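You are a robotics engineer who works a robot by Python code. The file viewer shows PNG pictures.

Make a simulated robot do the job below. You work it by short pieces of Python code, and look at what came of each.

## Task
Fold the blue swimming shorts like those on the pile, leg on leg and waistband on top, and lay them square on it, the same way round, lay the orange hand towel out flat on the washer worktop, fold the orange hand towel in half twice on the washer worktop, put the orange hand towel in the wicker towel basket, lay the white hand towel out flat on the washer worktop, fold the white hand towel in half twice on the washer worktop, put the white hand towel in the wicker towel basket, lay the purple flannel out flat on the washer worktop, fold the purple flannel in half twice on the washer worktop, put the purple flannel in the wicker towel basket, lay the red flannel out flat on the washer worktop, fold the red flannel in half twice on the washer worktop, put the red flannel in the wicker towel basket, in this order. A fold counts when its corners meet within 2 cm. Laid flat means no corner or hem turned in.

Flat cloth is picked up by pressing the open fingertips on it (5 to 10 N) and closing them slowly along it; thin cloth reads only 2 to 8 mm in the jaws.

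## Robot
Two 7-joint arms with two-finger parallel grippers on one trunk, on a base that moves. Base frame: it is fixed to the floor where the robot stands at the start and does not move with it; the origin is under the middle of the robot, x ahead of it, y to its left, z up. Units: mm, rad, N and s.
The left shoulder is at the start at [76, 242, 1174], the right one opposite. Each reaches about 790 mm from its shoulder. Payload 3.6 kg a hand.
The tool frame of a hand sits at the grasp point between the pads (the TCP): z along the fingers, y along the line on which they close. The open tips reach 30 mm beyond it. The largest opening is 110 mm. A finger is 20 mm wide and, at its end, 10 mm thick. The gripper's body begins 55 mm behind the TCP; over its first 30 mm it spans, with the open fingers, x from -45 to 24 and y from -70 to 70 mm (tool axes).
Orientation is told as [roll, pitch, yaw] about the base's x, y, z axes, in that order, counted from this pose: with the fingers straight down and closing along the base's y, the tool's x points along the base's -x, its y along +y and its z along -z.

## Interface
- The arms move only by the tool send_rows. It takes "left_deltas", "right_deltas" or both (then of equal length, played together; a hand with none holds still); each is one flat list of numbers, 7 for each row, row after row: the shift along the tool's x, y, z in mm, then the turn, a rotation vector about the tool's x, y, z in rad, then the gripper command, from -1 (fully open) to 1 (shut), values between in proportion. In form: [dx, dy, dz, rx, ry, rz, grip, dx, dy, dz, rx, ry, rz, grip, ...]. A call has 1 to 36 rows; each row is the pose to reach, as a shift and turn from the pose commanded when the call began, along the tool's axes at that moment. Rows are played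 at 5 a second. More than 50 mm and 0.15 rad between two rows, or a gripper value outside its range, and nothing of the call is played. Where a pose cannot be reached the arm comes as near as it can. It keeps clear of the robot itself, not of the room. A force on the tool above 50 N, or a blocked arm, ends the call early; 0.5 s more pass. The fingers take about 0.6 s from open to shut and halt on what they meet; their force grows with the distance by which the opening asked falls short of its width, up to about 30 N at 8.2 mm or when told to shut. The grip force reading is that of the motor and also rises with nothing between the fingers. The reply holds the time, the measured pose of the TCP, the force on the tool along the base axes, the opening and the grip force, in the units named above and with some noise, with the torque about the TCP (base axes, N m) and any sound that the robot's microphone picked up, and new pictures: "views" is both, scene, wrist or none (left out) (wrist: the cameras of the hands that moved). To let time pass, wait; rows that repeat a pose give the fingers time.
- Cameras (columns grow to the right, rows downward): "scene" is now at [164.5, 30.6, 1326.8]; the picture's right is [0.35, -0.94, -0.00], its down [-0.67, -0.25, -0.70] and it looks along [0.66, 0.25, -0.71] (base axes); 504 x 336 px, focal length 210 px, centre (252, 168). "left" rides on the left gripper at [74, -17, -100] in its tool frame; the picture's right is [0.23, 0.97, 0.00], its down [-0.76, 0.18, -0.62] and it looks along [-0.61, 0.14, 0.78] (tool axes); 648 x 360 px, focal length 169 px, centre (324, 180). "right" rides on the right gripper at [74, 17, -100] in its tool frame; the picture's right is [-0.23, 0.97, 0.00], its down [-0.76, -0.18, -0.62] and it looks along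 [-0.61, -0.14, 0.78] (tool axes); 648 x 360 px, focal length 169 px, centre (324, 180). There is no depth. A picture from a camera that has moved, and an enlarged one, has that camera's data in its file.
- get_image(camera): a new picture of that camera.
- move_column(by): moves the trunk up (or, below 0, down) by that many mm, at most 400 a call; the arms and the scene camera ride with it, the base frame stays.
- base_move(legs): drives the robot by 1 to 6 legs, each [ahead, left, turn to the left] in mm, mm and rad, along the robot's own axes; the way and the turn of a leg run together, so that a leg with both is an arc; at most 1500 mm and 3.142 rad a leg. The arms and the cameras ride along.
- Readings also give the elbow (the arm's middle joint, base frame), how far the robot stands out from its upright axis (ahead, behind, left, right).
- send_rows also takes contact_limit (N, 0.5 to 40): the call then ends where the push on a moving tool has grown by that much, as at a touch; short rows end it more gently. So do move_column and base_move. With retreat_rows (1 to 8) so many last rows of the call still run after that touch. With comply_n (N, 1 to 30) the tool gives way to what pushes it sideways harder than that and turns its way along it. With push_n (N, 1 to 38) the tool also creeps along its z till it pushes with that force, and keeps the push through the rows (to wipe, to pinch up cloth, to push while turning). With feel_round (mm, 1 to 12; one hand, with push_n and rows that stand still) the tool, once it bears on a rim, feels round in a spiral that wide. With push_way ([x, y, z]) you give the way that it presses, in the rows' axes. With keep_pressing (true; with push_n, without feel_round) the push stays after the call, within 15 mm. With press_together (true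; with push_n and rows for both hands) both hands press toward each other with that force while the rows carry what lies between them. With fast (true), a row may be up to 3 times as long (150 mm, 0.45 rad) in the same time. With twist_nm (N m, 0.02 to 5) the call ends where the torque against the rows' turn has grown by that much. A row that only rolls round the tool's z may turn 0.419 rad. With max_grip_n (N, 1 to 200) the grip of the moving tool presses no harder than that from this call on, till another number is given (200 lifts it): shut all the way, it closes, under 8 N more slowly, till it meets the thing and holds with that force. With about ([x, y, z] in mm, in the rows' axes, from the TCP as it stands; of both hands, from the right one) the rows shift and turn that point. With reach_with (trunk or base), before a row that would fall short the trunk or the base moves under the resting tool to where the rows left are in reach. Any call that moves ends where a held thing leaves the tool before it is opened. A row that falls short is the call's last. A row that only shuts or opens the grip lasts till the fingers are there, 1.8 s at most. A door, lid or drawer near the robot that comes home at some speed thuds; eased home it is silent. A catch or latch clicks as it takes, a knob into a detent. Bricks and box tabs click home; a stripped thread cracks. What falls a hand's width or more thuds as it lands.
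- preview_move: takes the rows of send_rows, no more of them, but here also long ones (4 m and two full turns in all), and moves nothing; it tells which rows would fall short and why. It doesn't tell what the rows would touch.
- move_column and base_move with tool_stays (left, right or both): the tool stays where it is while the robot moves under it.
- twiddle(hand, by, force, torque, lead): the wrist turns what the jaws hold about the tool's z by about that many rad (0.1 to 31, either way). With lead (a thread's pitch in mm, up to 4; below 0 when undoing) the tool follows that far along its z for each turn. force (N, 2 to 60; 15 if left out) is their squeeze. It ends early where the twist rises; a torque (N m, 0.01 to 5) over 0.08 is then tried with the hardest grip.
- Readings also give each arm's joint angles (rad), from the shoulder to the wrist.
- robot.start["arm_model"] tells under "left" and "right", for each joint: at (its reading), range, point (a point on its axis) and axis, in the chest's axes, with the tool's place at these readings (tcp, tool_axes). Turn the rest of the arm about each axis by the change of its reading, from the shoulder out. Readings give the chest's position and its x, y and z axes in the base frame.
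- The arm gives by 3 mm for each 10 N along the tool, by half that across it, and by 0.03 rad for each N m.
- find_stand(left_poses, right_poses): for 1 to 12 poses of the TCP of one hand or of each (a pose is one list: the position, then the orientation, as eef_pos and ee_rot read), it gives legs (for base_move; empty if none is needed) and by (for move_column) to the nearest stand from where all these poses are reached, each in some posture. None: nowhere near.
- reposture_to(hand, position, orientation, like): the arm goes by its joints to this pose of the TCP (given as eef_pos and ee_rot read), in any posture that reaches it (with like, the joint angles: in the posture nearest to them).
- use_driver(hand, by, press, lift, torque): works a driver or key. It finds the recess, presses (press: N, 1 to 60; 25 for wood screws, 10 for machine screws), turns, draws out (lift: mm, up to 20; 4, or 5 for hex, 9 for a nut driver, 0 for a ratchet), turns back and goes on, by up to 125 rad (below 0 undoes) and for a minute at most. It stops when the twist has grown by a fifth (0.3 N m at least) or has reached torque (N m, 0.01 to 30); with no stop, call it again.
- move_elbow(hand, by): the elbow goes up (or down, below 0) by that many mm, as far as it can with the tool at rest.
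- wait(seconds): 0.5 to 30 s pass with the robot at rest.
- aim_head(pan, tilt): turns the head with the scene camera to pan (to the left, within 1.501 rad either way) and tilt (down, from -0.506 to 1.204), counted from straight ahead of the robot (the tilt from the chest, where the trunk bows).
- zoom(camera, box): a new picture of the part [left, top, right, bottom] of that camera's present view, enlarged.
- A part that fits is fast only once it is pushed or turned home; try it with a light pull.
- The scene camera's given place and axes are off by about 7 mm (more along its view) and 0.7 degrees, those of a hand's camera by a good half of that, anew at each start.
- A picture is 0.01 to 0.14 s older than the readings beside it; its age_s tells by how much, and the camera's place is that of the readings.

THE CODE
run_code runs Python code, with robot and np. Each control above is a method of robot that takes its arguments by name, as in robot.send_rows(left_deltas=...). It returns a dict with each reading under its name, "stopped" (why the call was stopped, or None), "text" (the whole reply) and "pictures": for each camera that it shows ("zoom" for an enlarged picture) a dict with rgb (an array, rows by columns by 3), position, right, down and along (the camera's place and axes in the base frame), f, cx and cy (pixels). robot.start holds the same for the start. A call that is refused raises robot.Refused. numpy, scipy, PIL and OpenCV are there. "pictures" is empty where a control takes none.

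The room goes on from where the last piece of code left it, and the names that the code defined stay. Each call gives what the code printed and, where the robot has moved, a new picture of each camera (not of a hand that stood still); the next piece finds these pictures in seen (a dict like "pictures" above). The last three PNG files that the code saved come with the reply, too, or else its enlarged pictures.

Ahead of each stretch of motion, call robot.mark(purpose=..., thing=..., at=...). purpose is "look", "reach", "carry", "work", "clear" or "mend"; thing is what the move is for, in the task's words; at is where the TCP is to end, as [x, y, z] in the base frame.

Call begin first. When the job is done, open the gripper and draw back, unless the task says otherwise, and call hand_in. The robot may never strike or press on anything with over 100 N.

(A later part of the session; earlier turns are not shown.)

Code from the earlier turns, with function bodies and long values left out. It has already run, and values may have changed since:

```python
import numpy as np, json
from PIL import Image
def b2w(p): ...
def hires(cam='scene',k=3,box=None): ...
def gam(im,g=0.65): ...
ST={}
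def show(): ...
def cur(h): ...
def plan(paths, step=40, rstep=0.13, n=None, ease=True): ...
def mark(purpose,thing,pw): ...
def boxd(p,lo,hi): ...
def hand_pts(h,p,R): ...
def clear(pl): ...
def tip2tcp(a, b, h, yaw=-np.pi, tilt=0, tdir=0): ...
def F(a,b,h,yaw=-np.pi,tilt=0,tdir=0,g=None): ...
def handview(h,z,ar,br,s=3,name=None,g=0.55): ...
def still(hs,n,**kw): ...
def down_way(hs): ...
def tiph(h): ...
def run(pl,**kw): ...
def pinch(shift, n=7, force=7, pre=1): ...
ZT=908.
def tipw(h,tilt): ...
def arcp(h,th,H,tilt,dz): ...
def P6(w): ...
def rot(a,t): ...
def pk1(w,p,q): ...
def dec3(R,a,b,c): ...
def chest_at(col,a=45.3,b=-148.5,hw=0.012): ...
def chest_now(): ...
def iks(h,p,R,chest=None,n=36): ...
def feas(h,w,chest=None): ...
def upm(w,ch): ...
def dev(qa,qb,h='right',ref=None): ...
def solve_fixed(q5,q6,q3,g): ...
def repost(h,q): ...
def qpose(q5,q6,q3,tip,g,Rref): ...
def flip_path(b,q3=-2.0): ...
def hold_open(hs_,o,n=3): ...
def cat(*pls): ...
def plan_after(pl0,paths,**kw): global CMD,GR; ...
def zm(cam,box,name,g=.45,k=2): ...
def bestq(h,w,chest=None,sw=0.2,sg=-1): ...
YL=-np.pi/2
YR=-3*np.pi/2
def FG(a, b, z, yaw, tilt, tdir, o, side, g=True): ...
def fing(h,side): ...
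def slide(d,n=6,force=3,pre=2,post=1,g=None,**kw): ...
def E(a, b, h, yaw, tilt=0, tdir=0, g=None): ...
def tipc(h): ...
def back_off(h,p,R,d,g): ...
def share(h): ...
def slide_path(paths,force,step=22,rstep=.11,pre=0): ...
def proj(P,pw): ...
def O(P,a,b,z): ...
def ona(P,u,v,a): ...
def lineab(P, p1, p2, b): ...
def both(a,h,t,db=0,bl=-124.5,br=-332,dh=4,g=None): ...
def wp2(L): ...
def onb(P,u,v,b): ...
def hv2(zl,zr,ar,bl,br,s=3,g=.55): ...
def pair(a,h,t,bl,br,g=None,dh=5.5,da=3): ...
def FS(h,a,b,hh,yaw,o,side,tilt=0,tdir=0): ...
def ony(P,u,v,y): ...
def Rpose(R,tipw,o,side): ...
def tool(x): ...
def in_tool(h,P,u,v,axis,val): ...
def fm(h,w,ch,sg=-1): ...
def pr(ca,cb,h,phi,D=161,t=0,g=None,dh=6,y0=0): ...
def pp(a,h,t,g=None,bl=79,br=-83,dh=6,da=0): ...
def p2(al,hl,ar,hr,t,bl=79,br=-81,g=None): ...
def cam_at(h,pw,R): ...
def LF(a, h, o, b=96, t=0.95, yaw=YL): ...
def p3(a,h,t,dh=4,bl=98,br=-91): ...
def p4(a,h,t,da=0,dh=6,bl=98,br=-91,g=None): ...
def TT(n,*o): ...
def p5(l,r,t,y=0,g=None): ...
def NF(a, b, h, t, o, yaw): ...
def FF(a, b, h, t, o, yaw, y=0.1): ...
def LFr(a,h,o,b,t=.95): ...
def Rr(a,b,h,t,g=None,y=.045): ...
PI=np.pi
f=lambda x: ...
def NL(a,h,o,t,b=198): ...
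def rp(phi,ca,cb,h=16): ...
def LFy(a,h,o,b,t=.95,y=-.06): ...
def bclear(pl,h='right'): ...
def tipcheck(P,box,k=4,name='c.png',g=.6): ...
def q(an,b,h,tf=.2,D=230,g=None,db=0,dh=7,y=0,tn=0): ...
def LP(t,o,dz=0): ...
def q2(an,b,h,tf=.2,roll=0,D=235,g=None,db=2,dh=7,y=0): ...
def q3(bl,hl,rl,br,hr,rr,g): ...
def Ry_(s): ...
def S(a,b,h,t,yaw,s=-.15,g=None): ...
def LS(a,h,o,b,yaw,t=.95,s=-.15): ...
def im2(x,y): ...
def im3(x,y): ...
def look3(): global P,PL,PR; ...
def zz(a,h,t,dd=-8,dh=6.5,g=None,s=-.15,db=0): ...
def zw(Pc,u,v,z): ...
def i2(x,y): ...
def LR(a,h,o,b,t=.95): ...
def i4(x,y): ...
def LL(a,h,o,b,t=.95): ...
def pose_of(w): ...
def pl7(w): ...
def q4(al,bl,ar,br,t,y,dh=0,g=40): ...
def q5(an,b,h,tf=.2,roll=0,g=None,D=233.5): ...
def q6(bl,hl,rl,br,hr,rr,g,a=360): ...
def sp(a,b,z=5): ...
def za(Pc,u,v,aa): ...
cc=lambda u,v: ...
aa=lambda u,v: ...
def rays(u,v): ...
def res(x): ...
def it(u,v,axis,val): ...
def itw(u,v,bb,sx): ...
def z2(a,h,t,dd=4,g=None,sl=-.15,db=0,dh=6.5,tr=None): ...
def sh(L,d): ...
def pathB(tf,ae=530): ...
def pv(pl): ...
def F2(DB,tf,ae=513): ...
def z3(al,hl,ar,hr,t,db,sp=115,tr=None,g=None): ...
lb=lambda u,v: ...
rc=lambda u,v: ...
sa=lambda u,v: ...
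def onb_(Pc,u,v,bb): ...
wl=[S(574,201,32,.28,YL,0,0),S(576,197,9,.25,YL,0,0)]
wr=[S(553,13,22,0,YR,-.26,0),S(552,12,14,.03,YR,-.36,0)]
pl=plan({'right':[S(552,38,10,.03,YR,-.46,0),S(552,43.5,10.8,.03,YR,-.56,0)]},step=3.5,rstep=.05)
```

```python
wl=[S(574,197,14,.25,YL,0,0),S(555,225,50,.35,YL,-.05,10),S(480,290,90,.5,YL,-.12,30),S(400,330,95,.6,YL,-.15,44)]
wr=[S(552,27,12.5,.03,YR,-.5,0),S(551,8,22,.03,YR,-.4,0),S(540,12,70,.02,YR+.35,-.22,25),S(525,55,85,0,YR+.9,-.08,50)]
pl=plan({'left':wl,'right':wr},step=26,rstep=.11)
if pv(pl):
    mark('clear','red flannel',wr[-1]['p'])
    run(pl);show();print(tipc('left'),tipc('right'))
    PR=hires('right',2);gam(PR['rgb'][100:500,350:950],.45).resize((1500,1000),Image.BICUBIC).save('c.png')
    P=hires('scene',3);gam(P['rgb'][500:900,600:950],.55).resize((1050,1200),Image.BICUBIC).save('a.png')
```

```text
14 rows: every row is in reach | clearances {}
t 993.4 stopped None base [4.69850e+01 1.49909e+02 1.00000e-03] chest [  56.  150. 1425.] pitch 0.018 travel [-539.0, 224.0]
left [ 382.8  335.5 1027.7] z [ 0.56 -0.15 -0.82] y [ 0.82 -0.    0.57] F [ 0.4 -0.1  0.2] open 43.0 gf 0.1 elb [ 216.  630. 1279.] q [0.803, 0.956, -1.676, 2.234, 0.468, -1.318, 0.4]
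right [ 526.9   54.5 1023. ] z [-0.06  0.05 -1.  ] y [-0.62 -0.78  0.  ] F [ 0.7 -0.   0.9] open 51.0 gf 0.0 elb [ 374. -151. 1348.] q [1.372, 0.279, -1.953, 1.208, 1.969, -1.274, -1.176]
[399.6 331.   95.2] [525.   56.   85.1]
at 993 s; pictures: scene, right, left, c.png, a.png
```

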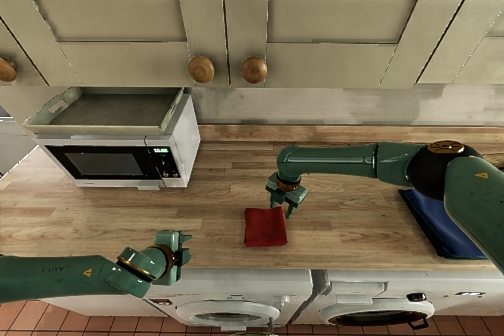

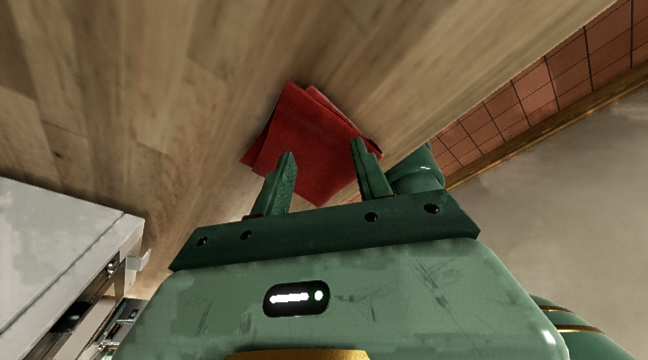

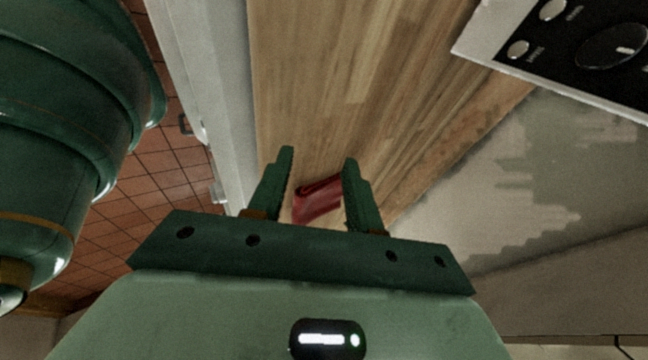

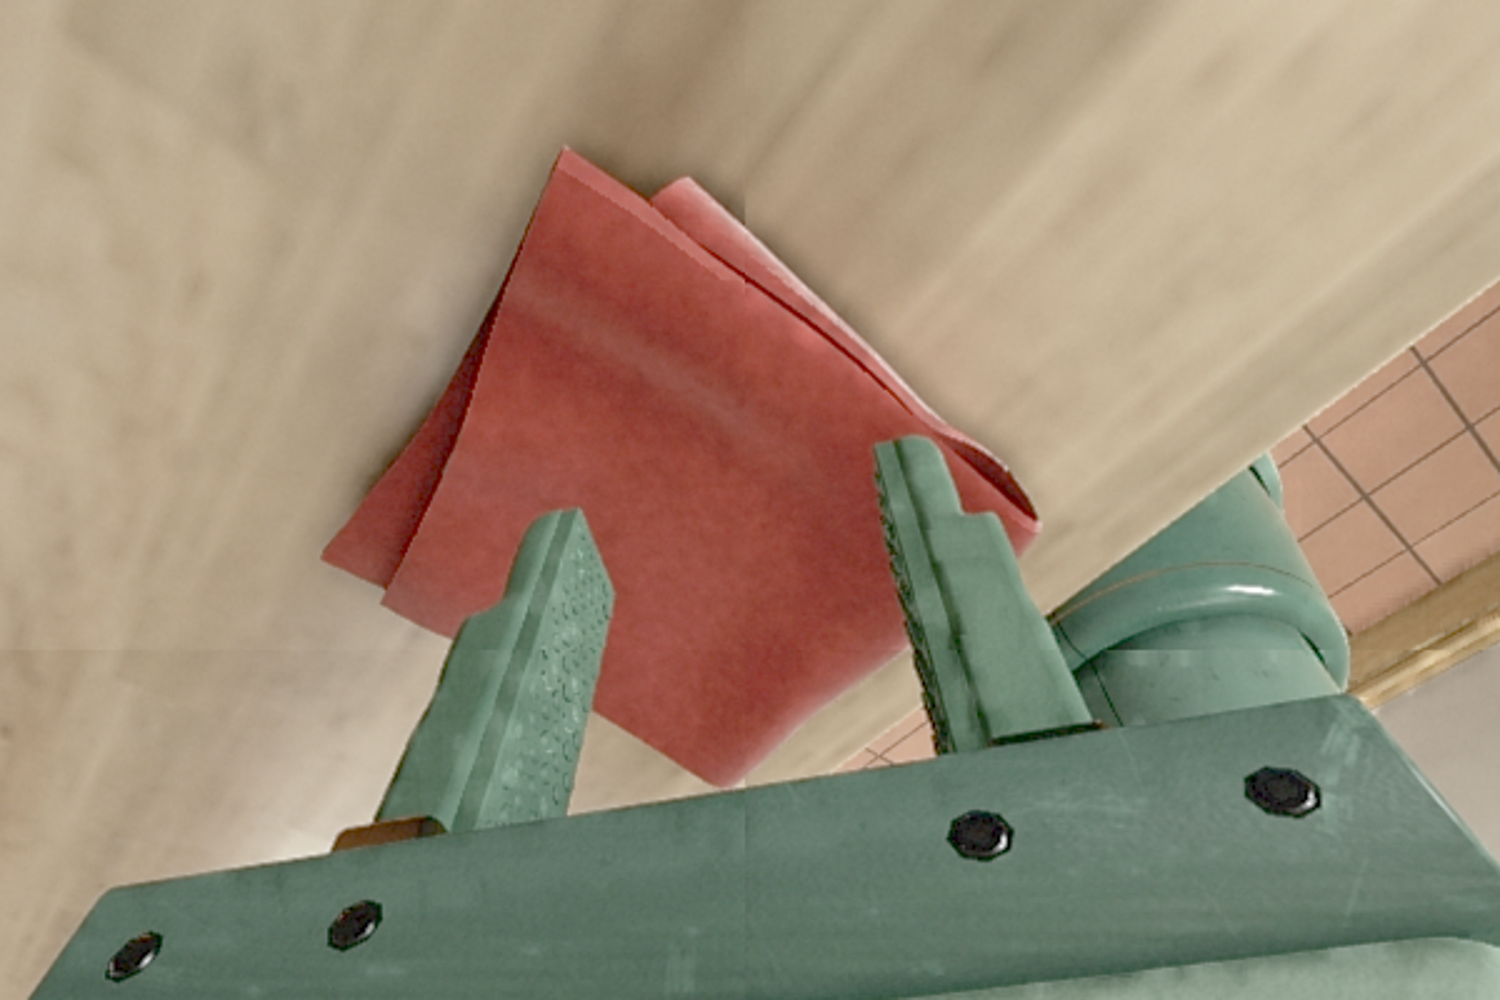

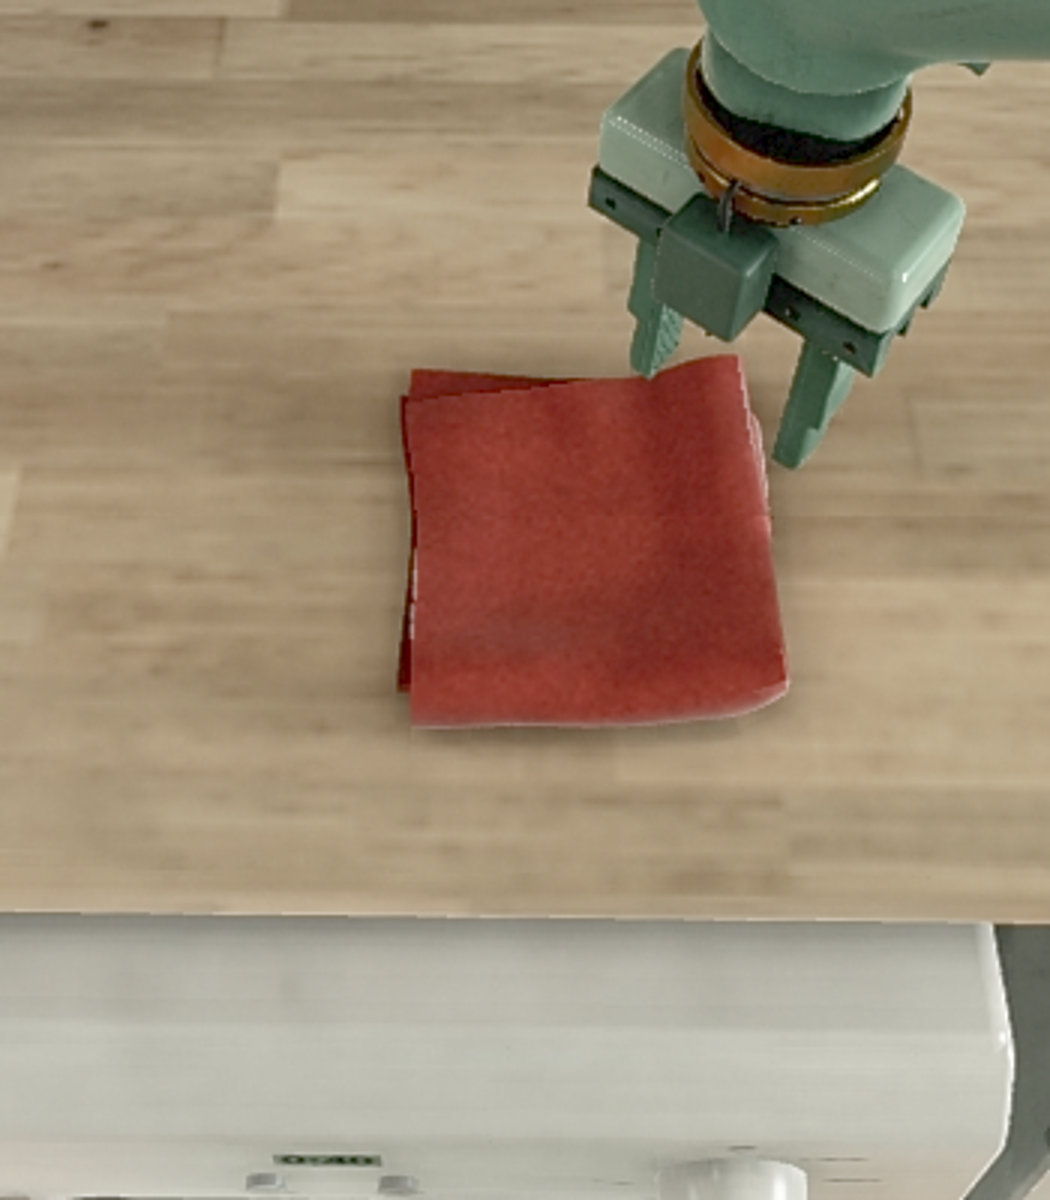

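```python
w=[E(514,92,62,-PI-.2,0,0,58),E(510,102,35,-PI,0,0,60)]
pl=plan({'right':w},step=18)
rot_=[E(510-d,102,27,-PI-y,0,0,60) for d,y in[(2,.8),(6,1.6),(14,2.3),(40,2.9),(70,PI),(96,PI)]]
pl2=plan_after(pl,{'right':rot_},step=14,rstep=.13)
if pv(pl2):
    mark('reach','red flannel',w[-1]['p'])
    run(pl);show();print(tipc('right'))
    P=hires('scene',3);gam(P['rgb'][500:900,600:950],.55).resize((1050,1200),Image.BICUBIC).save('a.png')
    PR=hires('right',2);gam(PR['rgb'][100:500,350:950],.45).resize((1500,1000),Image.BICUBIC).save('c.png')
```

```text
35 rows: every row is in reach | clearances {}
t 995.3 stopped None base [4.69850e+01 1.49909e+02 1.00000e-03] chest [  56.  150. 1425.] pitch 0.018 travel [-539.0, 224.0]
left [ 383.   335.6 1027.7] z [ 0.56 -0.15 -0.82] y [ 0.82 -0.    0.57] F [ 0.5 -0.3  0.2] open 43.0 gf 0.0 elb [ 216.  630. 1279.] q [0.803, 0.956, -1.676, 2.234, 0.468, -1.318, 0.4]
right [509.9 102.7 973. ] z [-0. -0. -1.] y [-0. -1.  0.] F [ 0.7 -0.1  0.8] open 58.3 gf 0.1 elb [ 366. -103. 1307.] q [1.237, 0.124, -1.932, 1.096, 1.763, -1.255, -1.71]
[509.8 102.6  35. ]
at 995 s; pictures: scene, right, a.png, c.png
```

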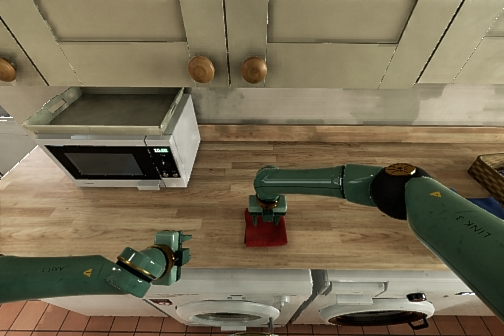

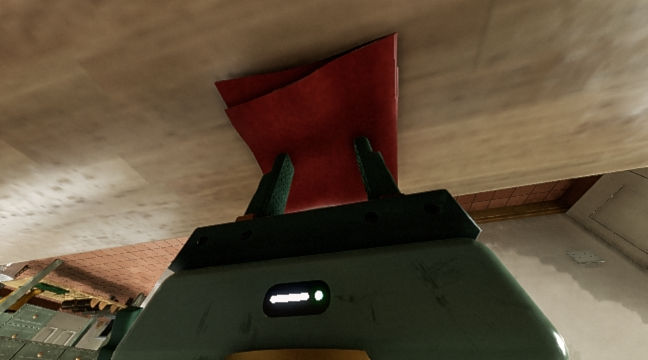

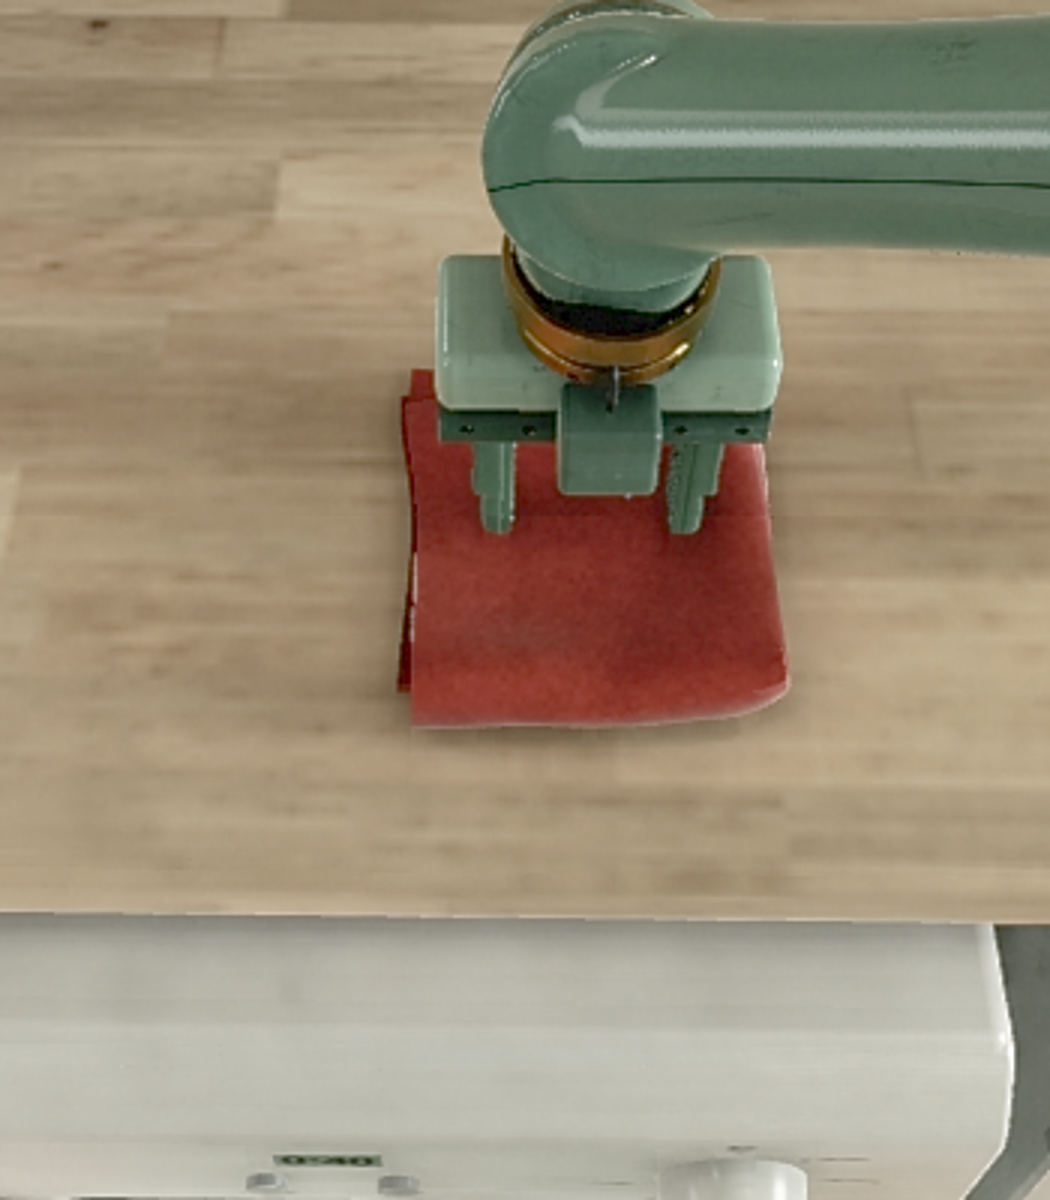

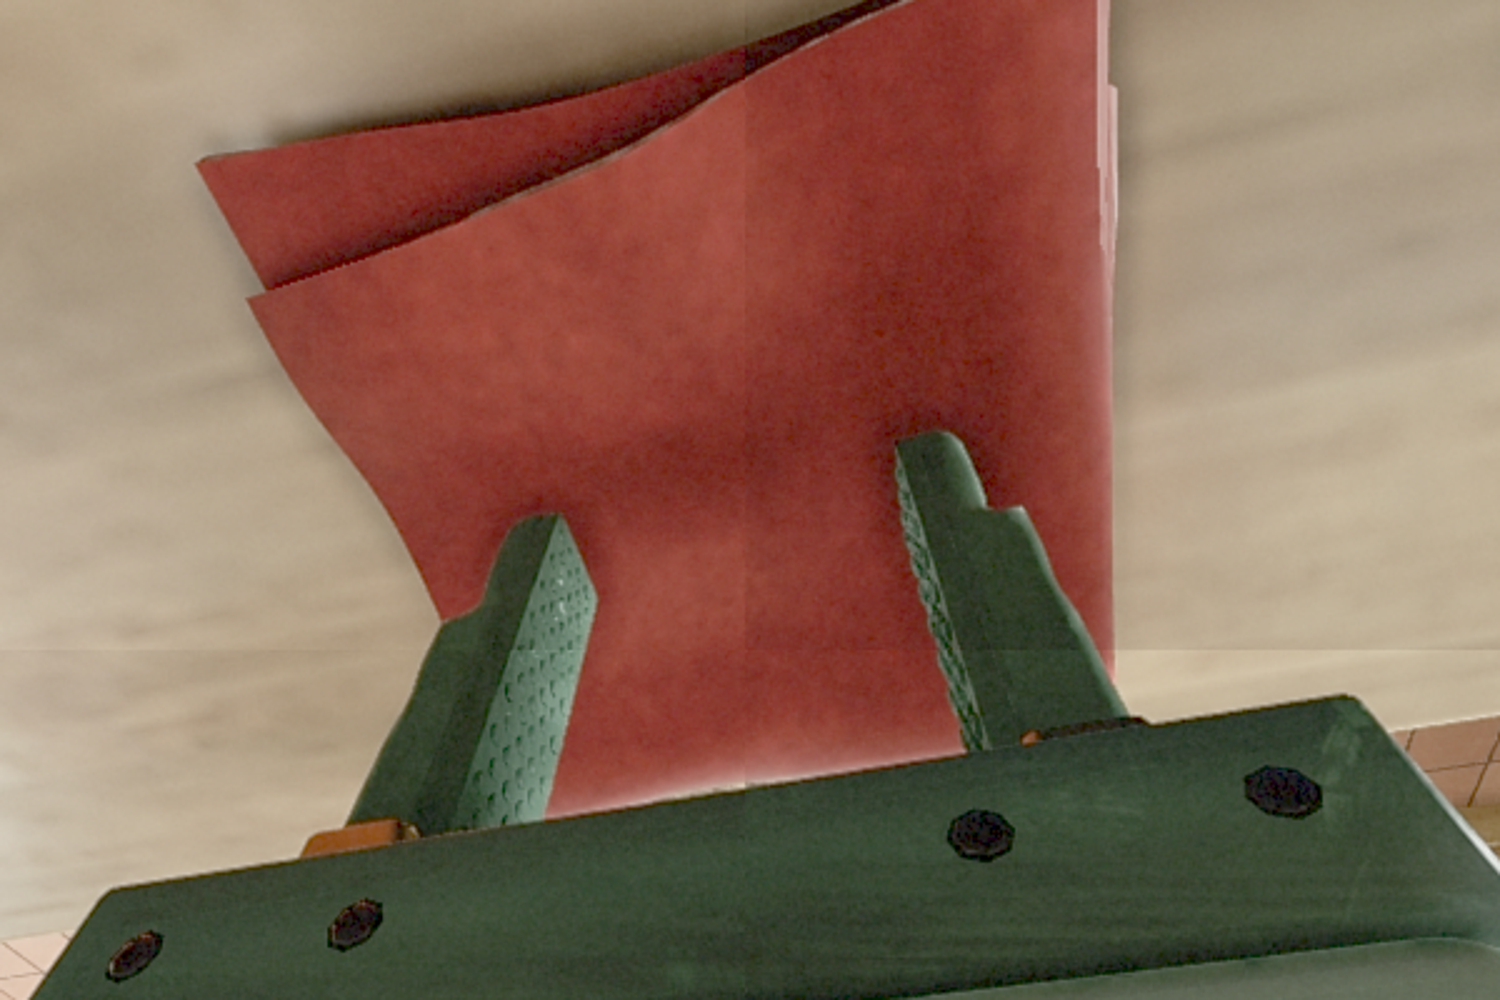

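```python
rb=lambda u,v:(350+u/2.5,100+v/2.5)
print('IU',zw(PR,*rb(196,160),18),'OU',zw(PR,*rb(247,298),25));TT('IU',(PR,*rb(196,160)),(P,*sa(412,369)));TT('OU',(PR,*rb(247,298)),(P,*sa(407,403)))
rot_=[E(510-d,102,35,-PI-y,0,0,60) for d,y in[(2,.8),(6,1.6),(14,2.3),(40,2.9),(70,PI),(95,PI)]]
mark('mend','red flannel',rot_[-1]['p'])
r=slide_path({'right':rot_},4,step=14,rstep=.135,pre=4);show();print(tipc('right'))
P=hires('scene',3);gam(P['rgb'][600:1000,600:950],.55).resize((1050,1200),Image.BICUBIC).save('a.png')
PR=hires('right',2);gam(PR['rgb'][100:500,350:950],.45).resize((1500,1000),Image.BICUBIC).save('c.png')
```

```text
IU [582.1 171.1  18. ] OU [563.5 171.2  25. ]
IU [583.2 173.5  17.1] [1.9 1.9]
OU [564.  174.8  22.1] [1.9 1.9]
31 rows: every row is in reach
t 1001.8 stopped None base [4.69850e+01 1.49909e+02 1.00000e-03] chest [  56.  150. 1425.] pitch 0.018 travel [-539.0, 224.0]
left [ 382.9  335.6 1027.7] z [ 0.56 -0.15 -0.82] y [ 0.82 -0.    0.57] F [ 0.7 -0.1  0.1] open 43.0 gf 0.0 elb [ 216.  630. 1279.] q [0.803, 0.956, -1.676, 2.234, 0.468, -1.318, 0.4]
right [415.6 102.5 958.9] z [ 0. -0. -1.] y [0. 1. 0.] F [ 2.6 -0.1  4.2] open 58.1 gf 0.0 elb [ 368. -129. 1317.] q [1.285, 0.201, -2.11, 1.506, 1.564, -1.147, 1.806]
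[415.6 102.5  20.9]
at 1002 s; pictures: scene, right, a.png, c.png
```

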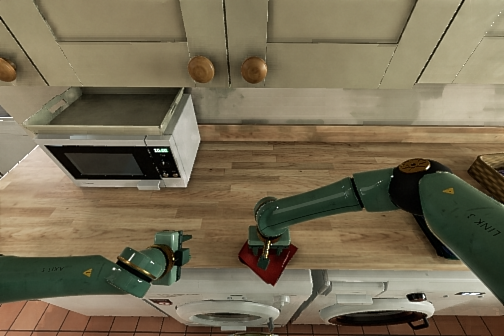

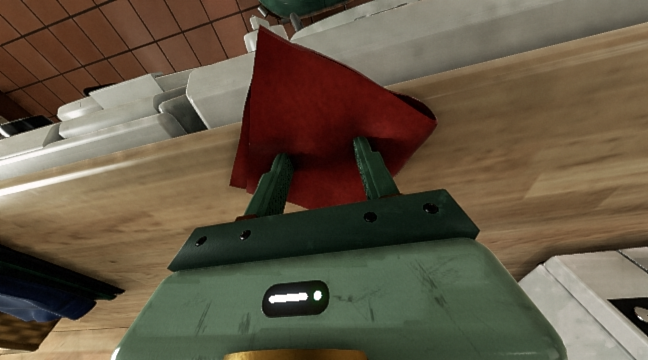

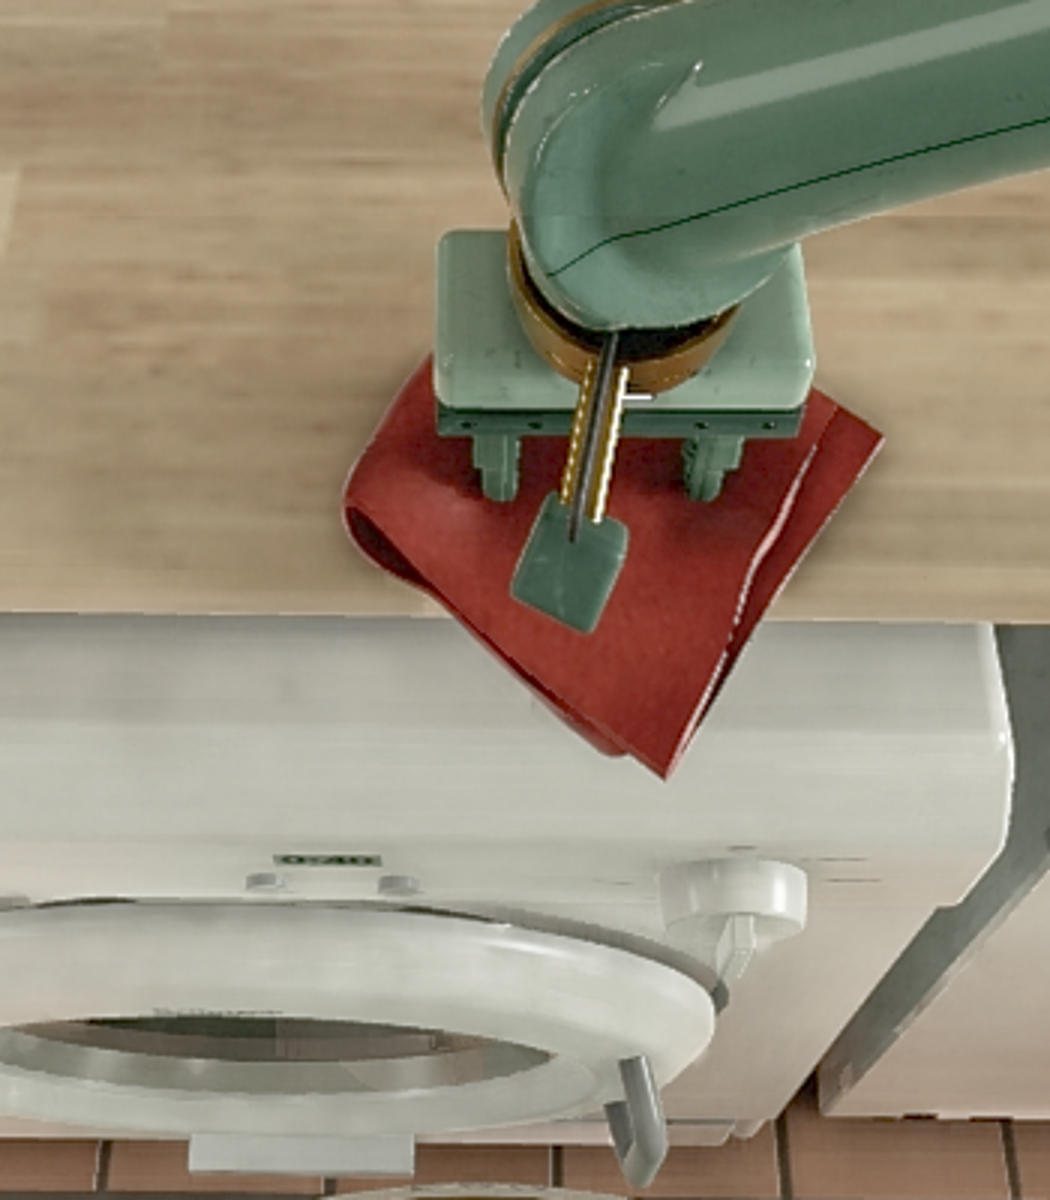

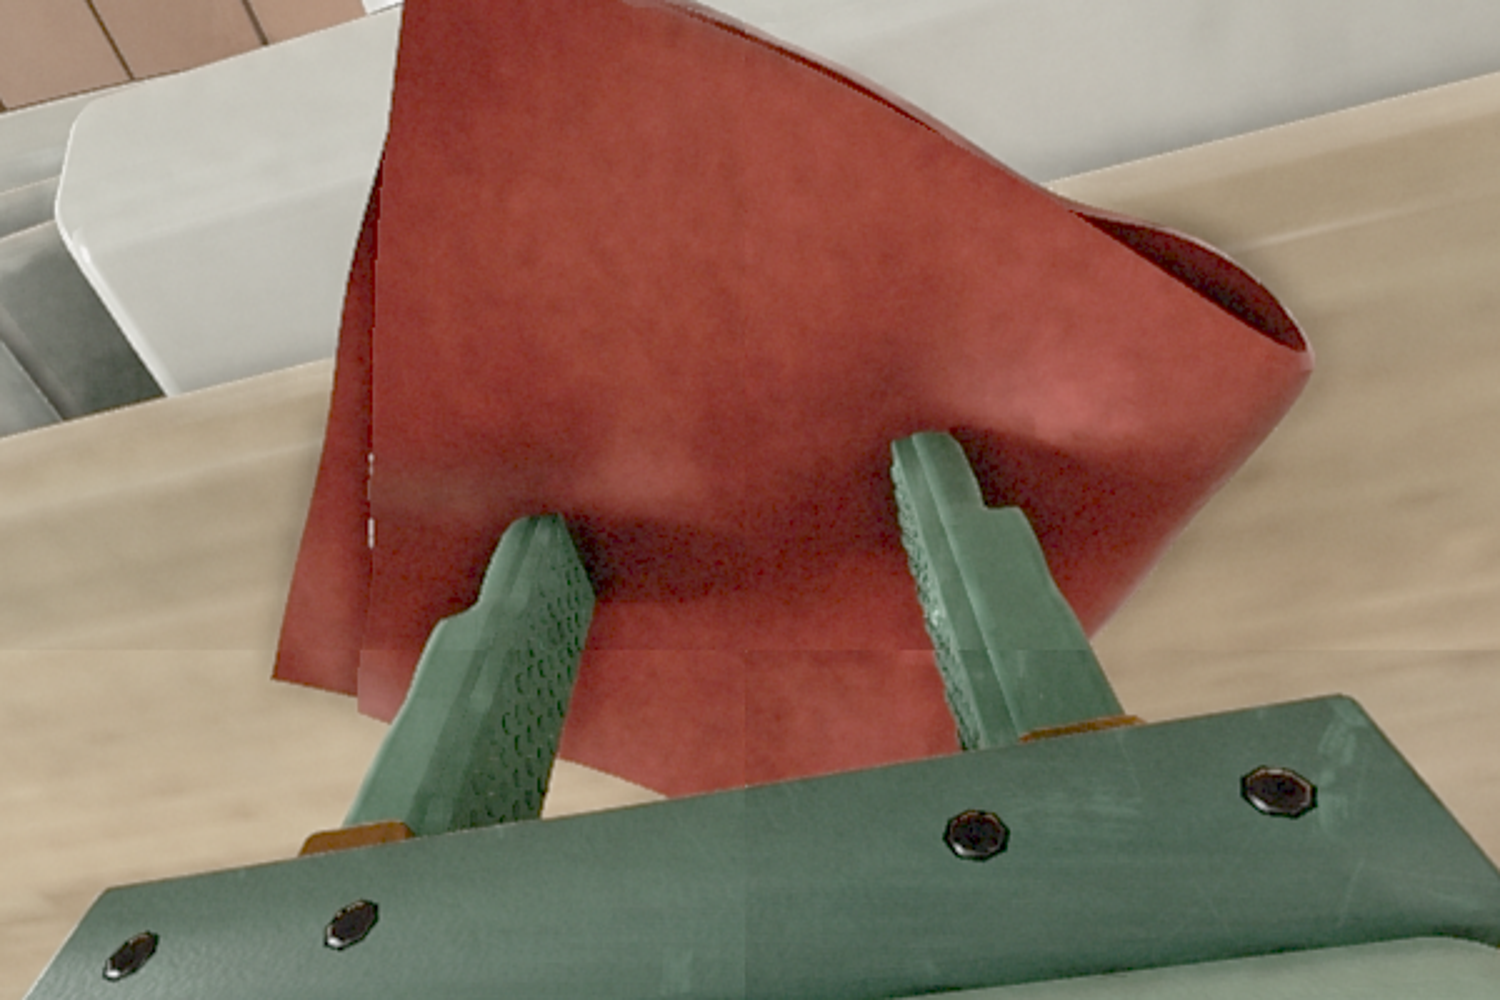

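```python
sb=lambda u,v:(600+u/3,600+v/3)
pts={}
for n,uv,h in[('IU',(884,436),14),('OU',(838,404),20),('fold end up',(666,778),15),('fold end low',(615,754),0),('loop fold side',(343,510),28),('loop',(432,354),25)]:
    pts[n]=zw(P,*sb(*uv),h);print(n,pts[n])
print(zw(PR,*rb(273,680),19),zw(PR,*rb(358,711),25))
d=pts['fold end up']-pts['loop fold side'];print('fold side dir',np.arctan2(d[1],d[0]))
d=pts['fold end up']-pts['OU'];print('open edge dir',np.arctan2(d[1],d[0]))
```

```text
IU [434.9   4.7  14. ]
OU [443.8  20.6  20. ]
fold end up [325.7  89.2  15. ]
fold end low [336.6 103.7   0. ]
loop fold side [402.9 193.2  28. ]
loop [459.3 164.4  25. ]
[430.6  -0.7  19. ] [437.9  16.7  25. ]
fold side dir -2.2093561540008695
open edge dir 2.615362832564214
at 1002 s; pictures: none, as the robot has not moved
```

```python
h0=tipc('right')[2]
rot_=[E(422,102,h0,-2*PI-.35,0,0,60),E(428,102,h0,-2*PI-.7,0,0,60),E(427,102,h0,-2*PI-.99,0,0,60)]
mark('mend','red flannel',rot_[-1]['p'])
r=slide_path({'right':rot_},4,step=14,rstep=.11,pre=1);show();print(tipc('right'))
P=hires('scene',3);gam(P['rgb'][600:1000,600:950],.55).resize((1050,1200),Image.BICUBIC).save('a.png')
PR=hires('right',2);gam(PR['rgb'][0:500,250:1000],.45).resize((1500,1000),Image.BICUBIC).save('c.png')
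```

```text
12 rows: every row is in reach
t 1004.9 stopped None base [4.69850e+01 1.49909e+02 1.00000e-03] chest [  56.  150. 1425.] pitch 0.018 travel [-539.0, 224.0]
left [ 382.7  335.6 1027.7] z [ 0.56 -0.15 -0.82] y [ 0.82 -0.    0.57] F [ 0.7 -0.2  0.3] open 43.0 gf 0.1 elb [ 216.  630. 1279.] q [0.803, 0.956, -1.676, 2.234, 0.468, -1.318, 0.4]
right [426.3 102.2 958.8] z [-0.  0. -1.] y [ 0.83  0.55 -0.  ] F [ 1.1 -0.6  4. ] open 58.1 gf 0.0 elb [ 366. -128. 1314.] q [1.271, 0.199, -2.08, 1.457, 1.593, -1.161, 2.735]
[426.2 102.3  20.8]
at 1005 s; pictures: scene, right, a.png, c.png
```

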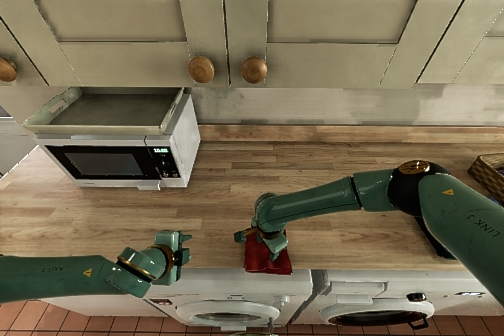

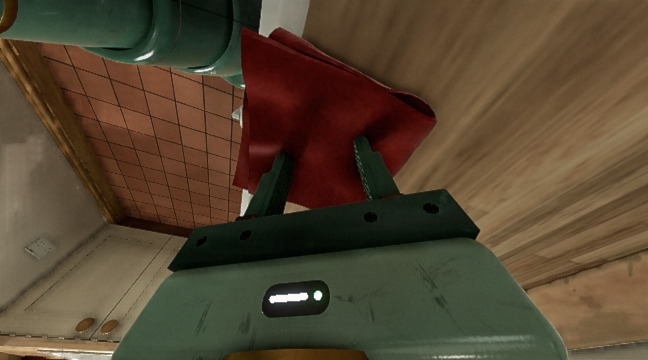

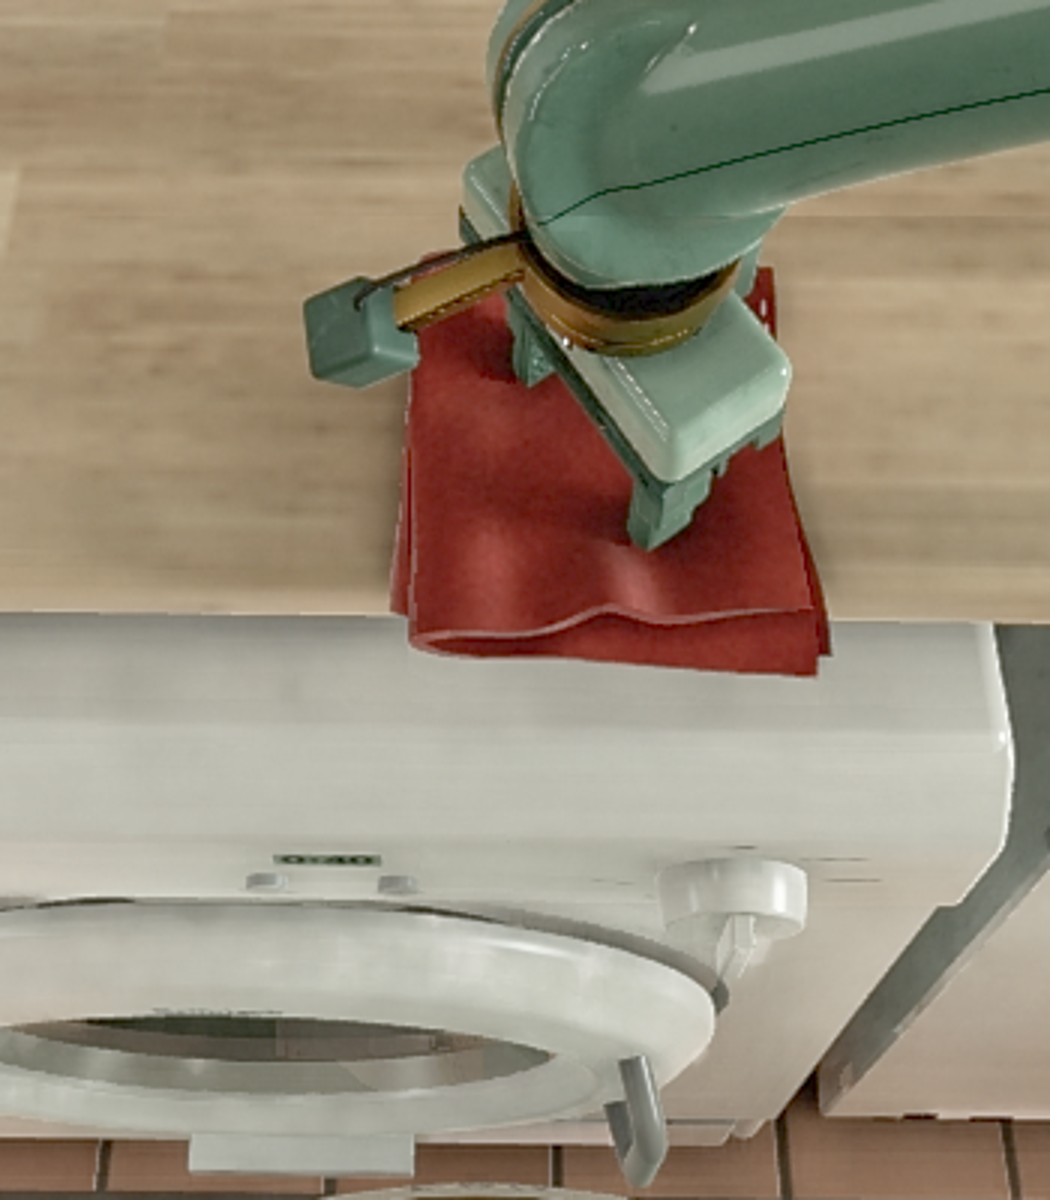

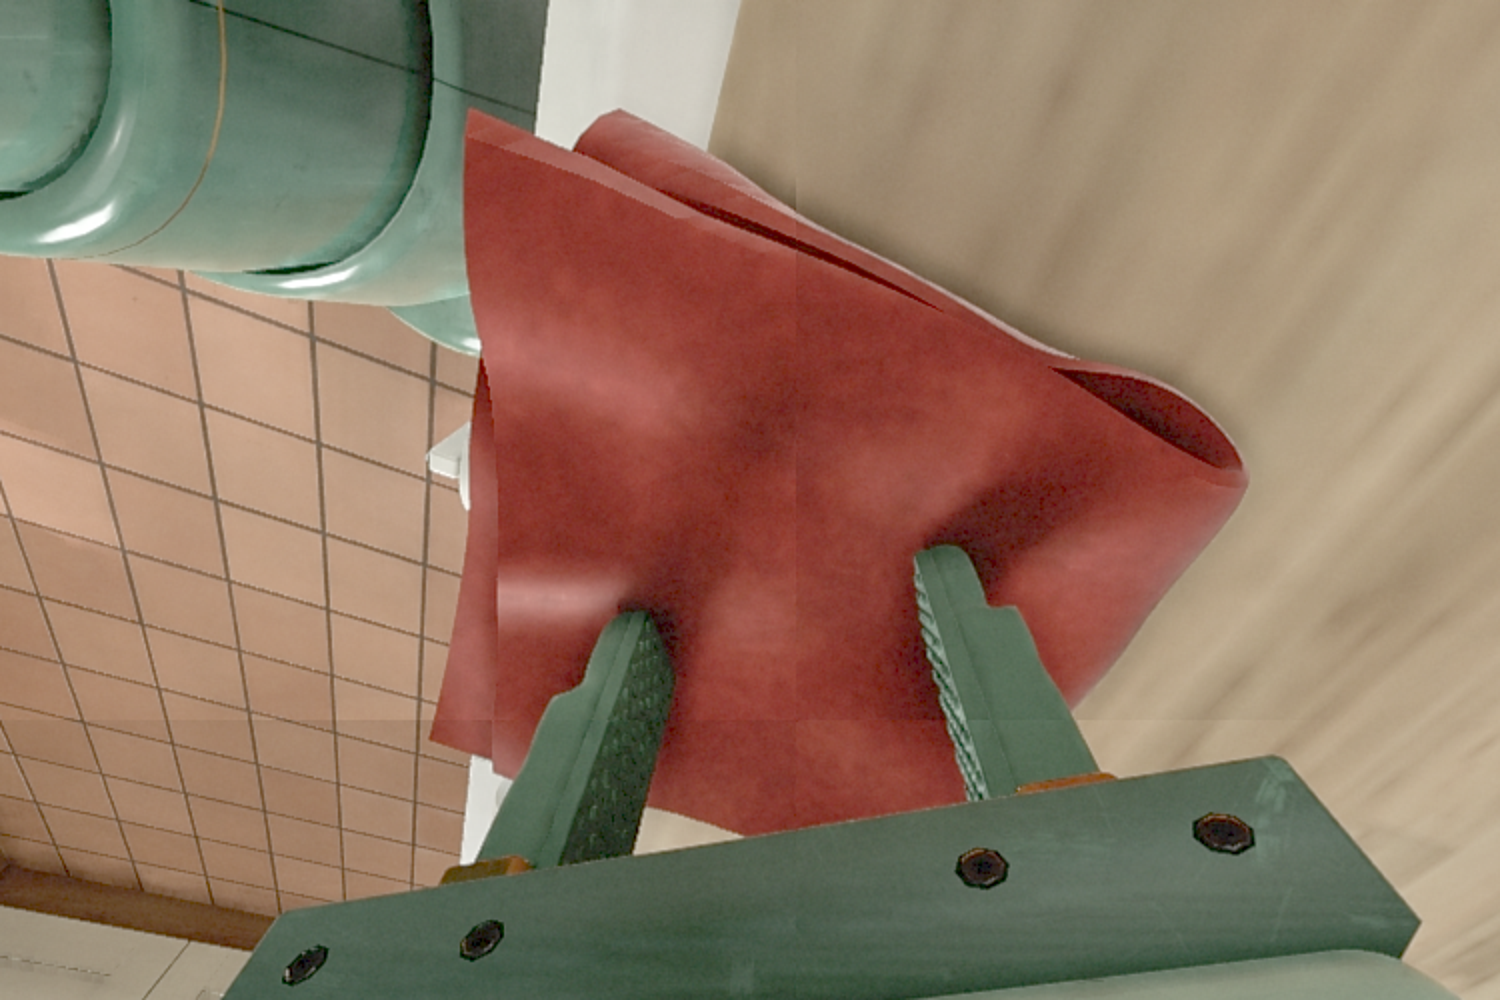

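```python
w=[E(426,102,52,-2*PI-.92,0,0,60),E(408,88,72,-2*PI,.2,0,66),E(375,58,72,-2*PI+.9,.58,0,74),LR(322,25,80,38),LR(322,-22,80,33)]
pl=plan({'right':w},step=26,rstep=.135)
if pv({**pl,**still(['left'],len(pl['right']))}):
    mark('reach','red flannel',w[-1]['p'])
    run(pl);show();print(fing('right',1)-[0,0,ZT])
    P=hires('scene',3);gam(P['rgb'][600:1000,600:950],.55).resize((1050,1200),Image.BICUBIC).save('a.png')
    PR=hires('right',2);gam(PR['rgb'][150:500,400:900],.45).resize((1250,875),Image.BICUBIC).save('c.png')
```

```text
25 rows: every row is in reach | clearances {}
t 1010.4 stopped None base [4.69850e+01 1.49909e+02 1.00000e-03] chest [  56.  150. 1426.] pitch 0.017 travel [-539.0, 224.0]
left [ 382.9  335.6 1027.8] z [ 0.56 -0.15 -0.82] y [0.82 0.   0.57] F [ 0.5 -0.2  0.1] open 43.0 gf 0.0 elb [ 216.  630. 1279.] q [0.803, 0.956, -1.677, 2.232, 0.466, -1.316, 0.4]
right [320.8  32.8 935.7] z [ 0.82 -0.   -0.58] y [-0.58 -0.   -0.82] F [ 0.8 -0.6  0.6] open 79.1 gf 0.1 elb [ 264. -193. 1196.] q [0.766, 0.403, -2.231, 1.841, 0.262, -2.018, 1.3]
[322.5  32.5 -21.9]
at 1010 s; pictures: scene, right, a.png, c.png
```

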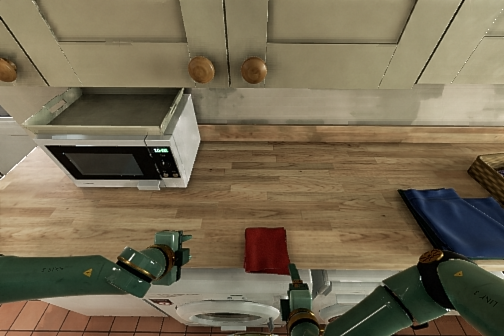

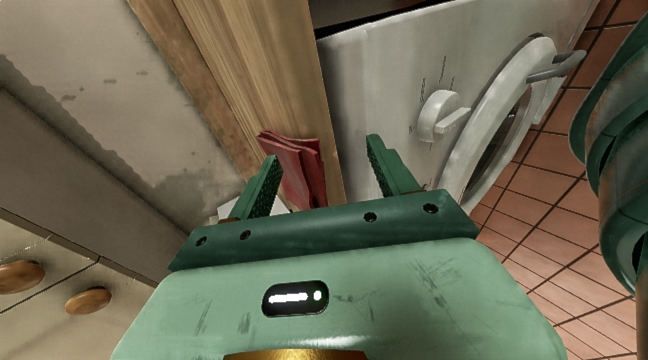

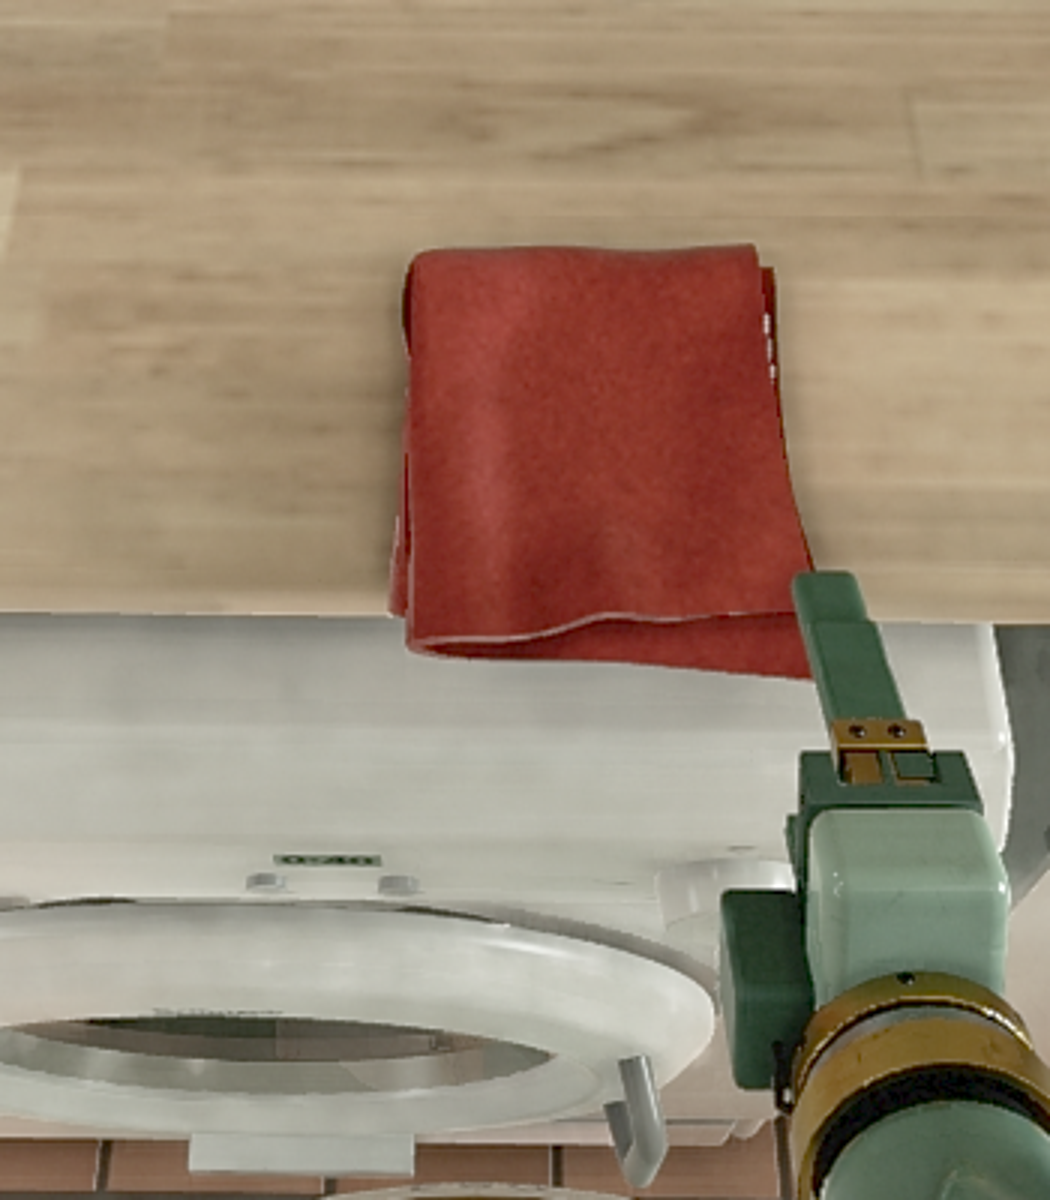

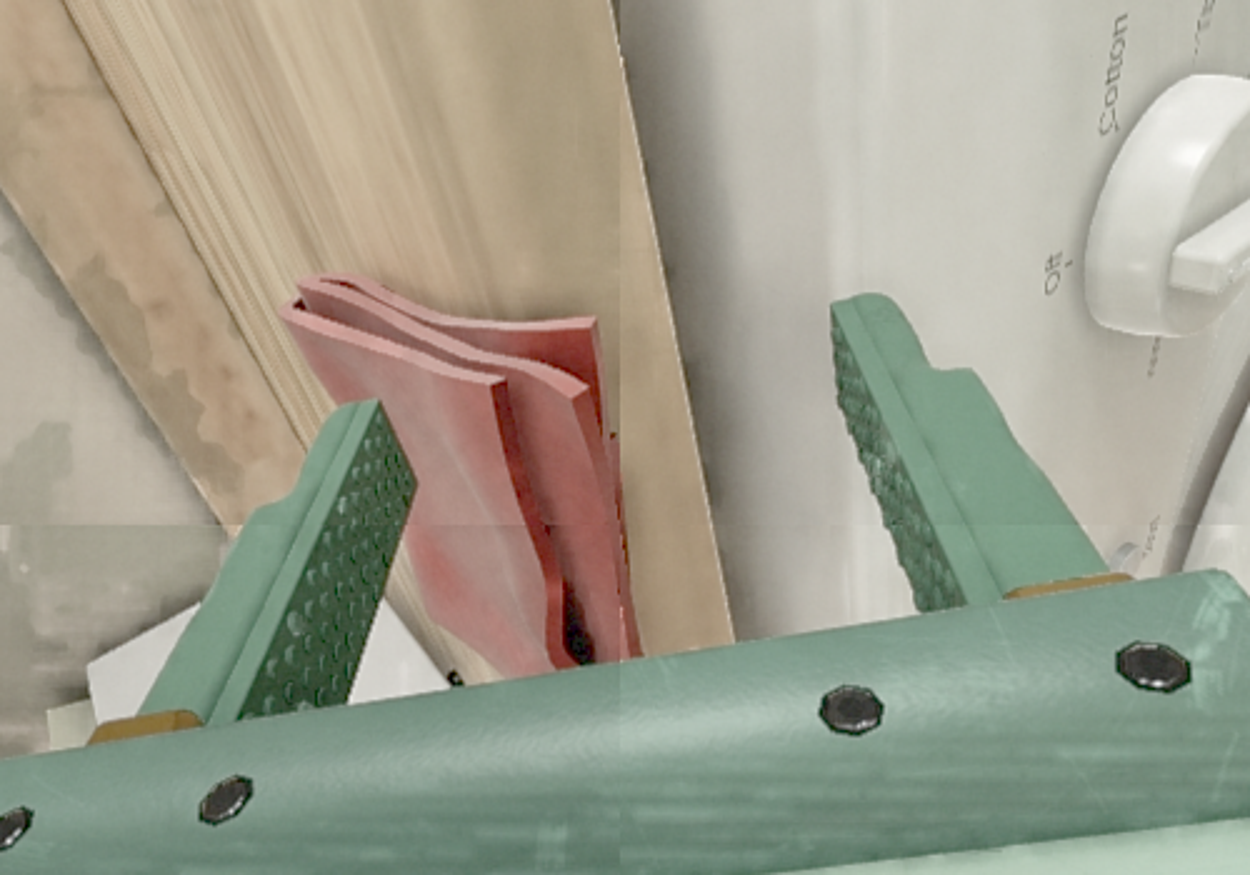

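```python
Qr=zm('right',[285,130,345,210],'c.png',.4,2)
Qr2=zm('right',[305,135,335,180],'b.png',.4,2)
```

```text
at 1010 s; pictures: c.png, b.png
```

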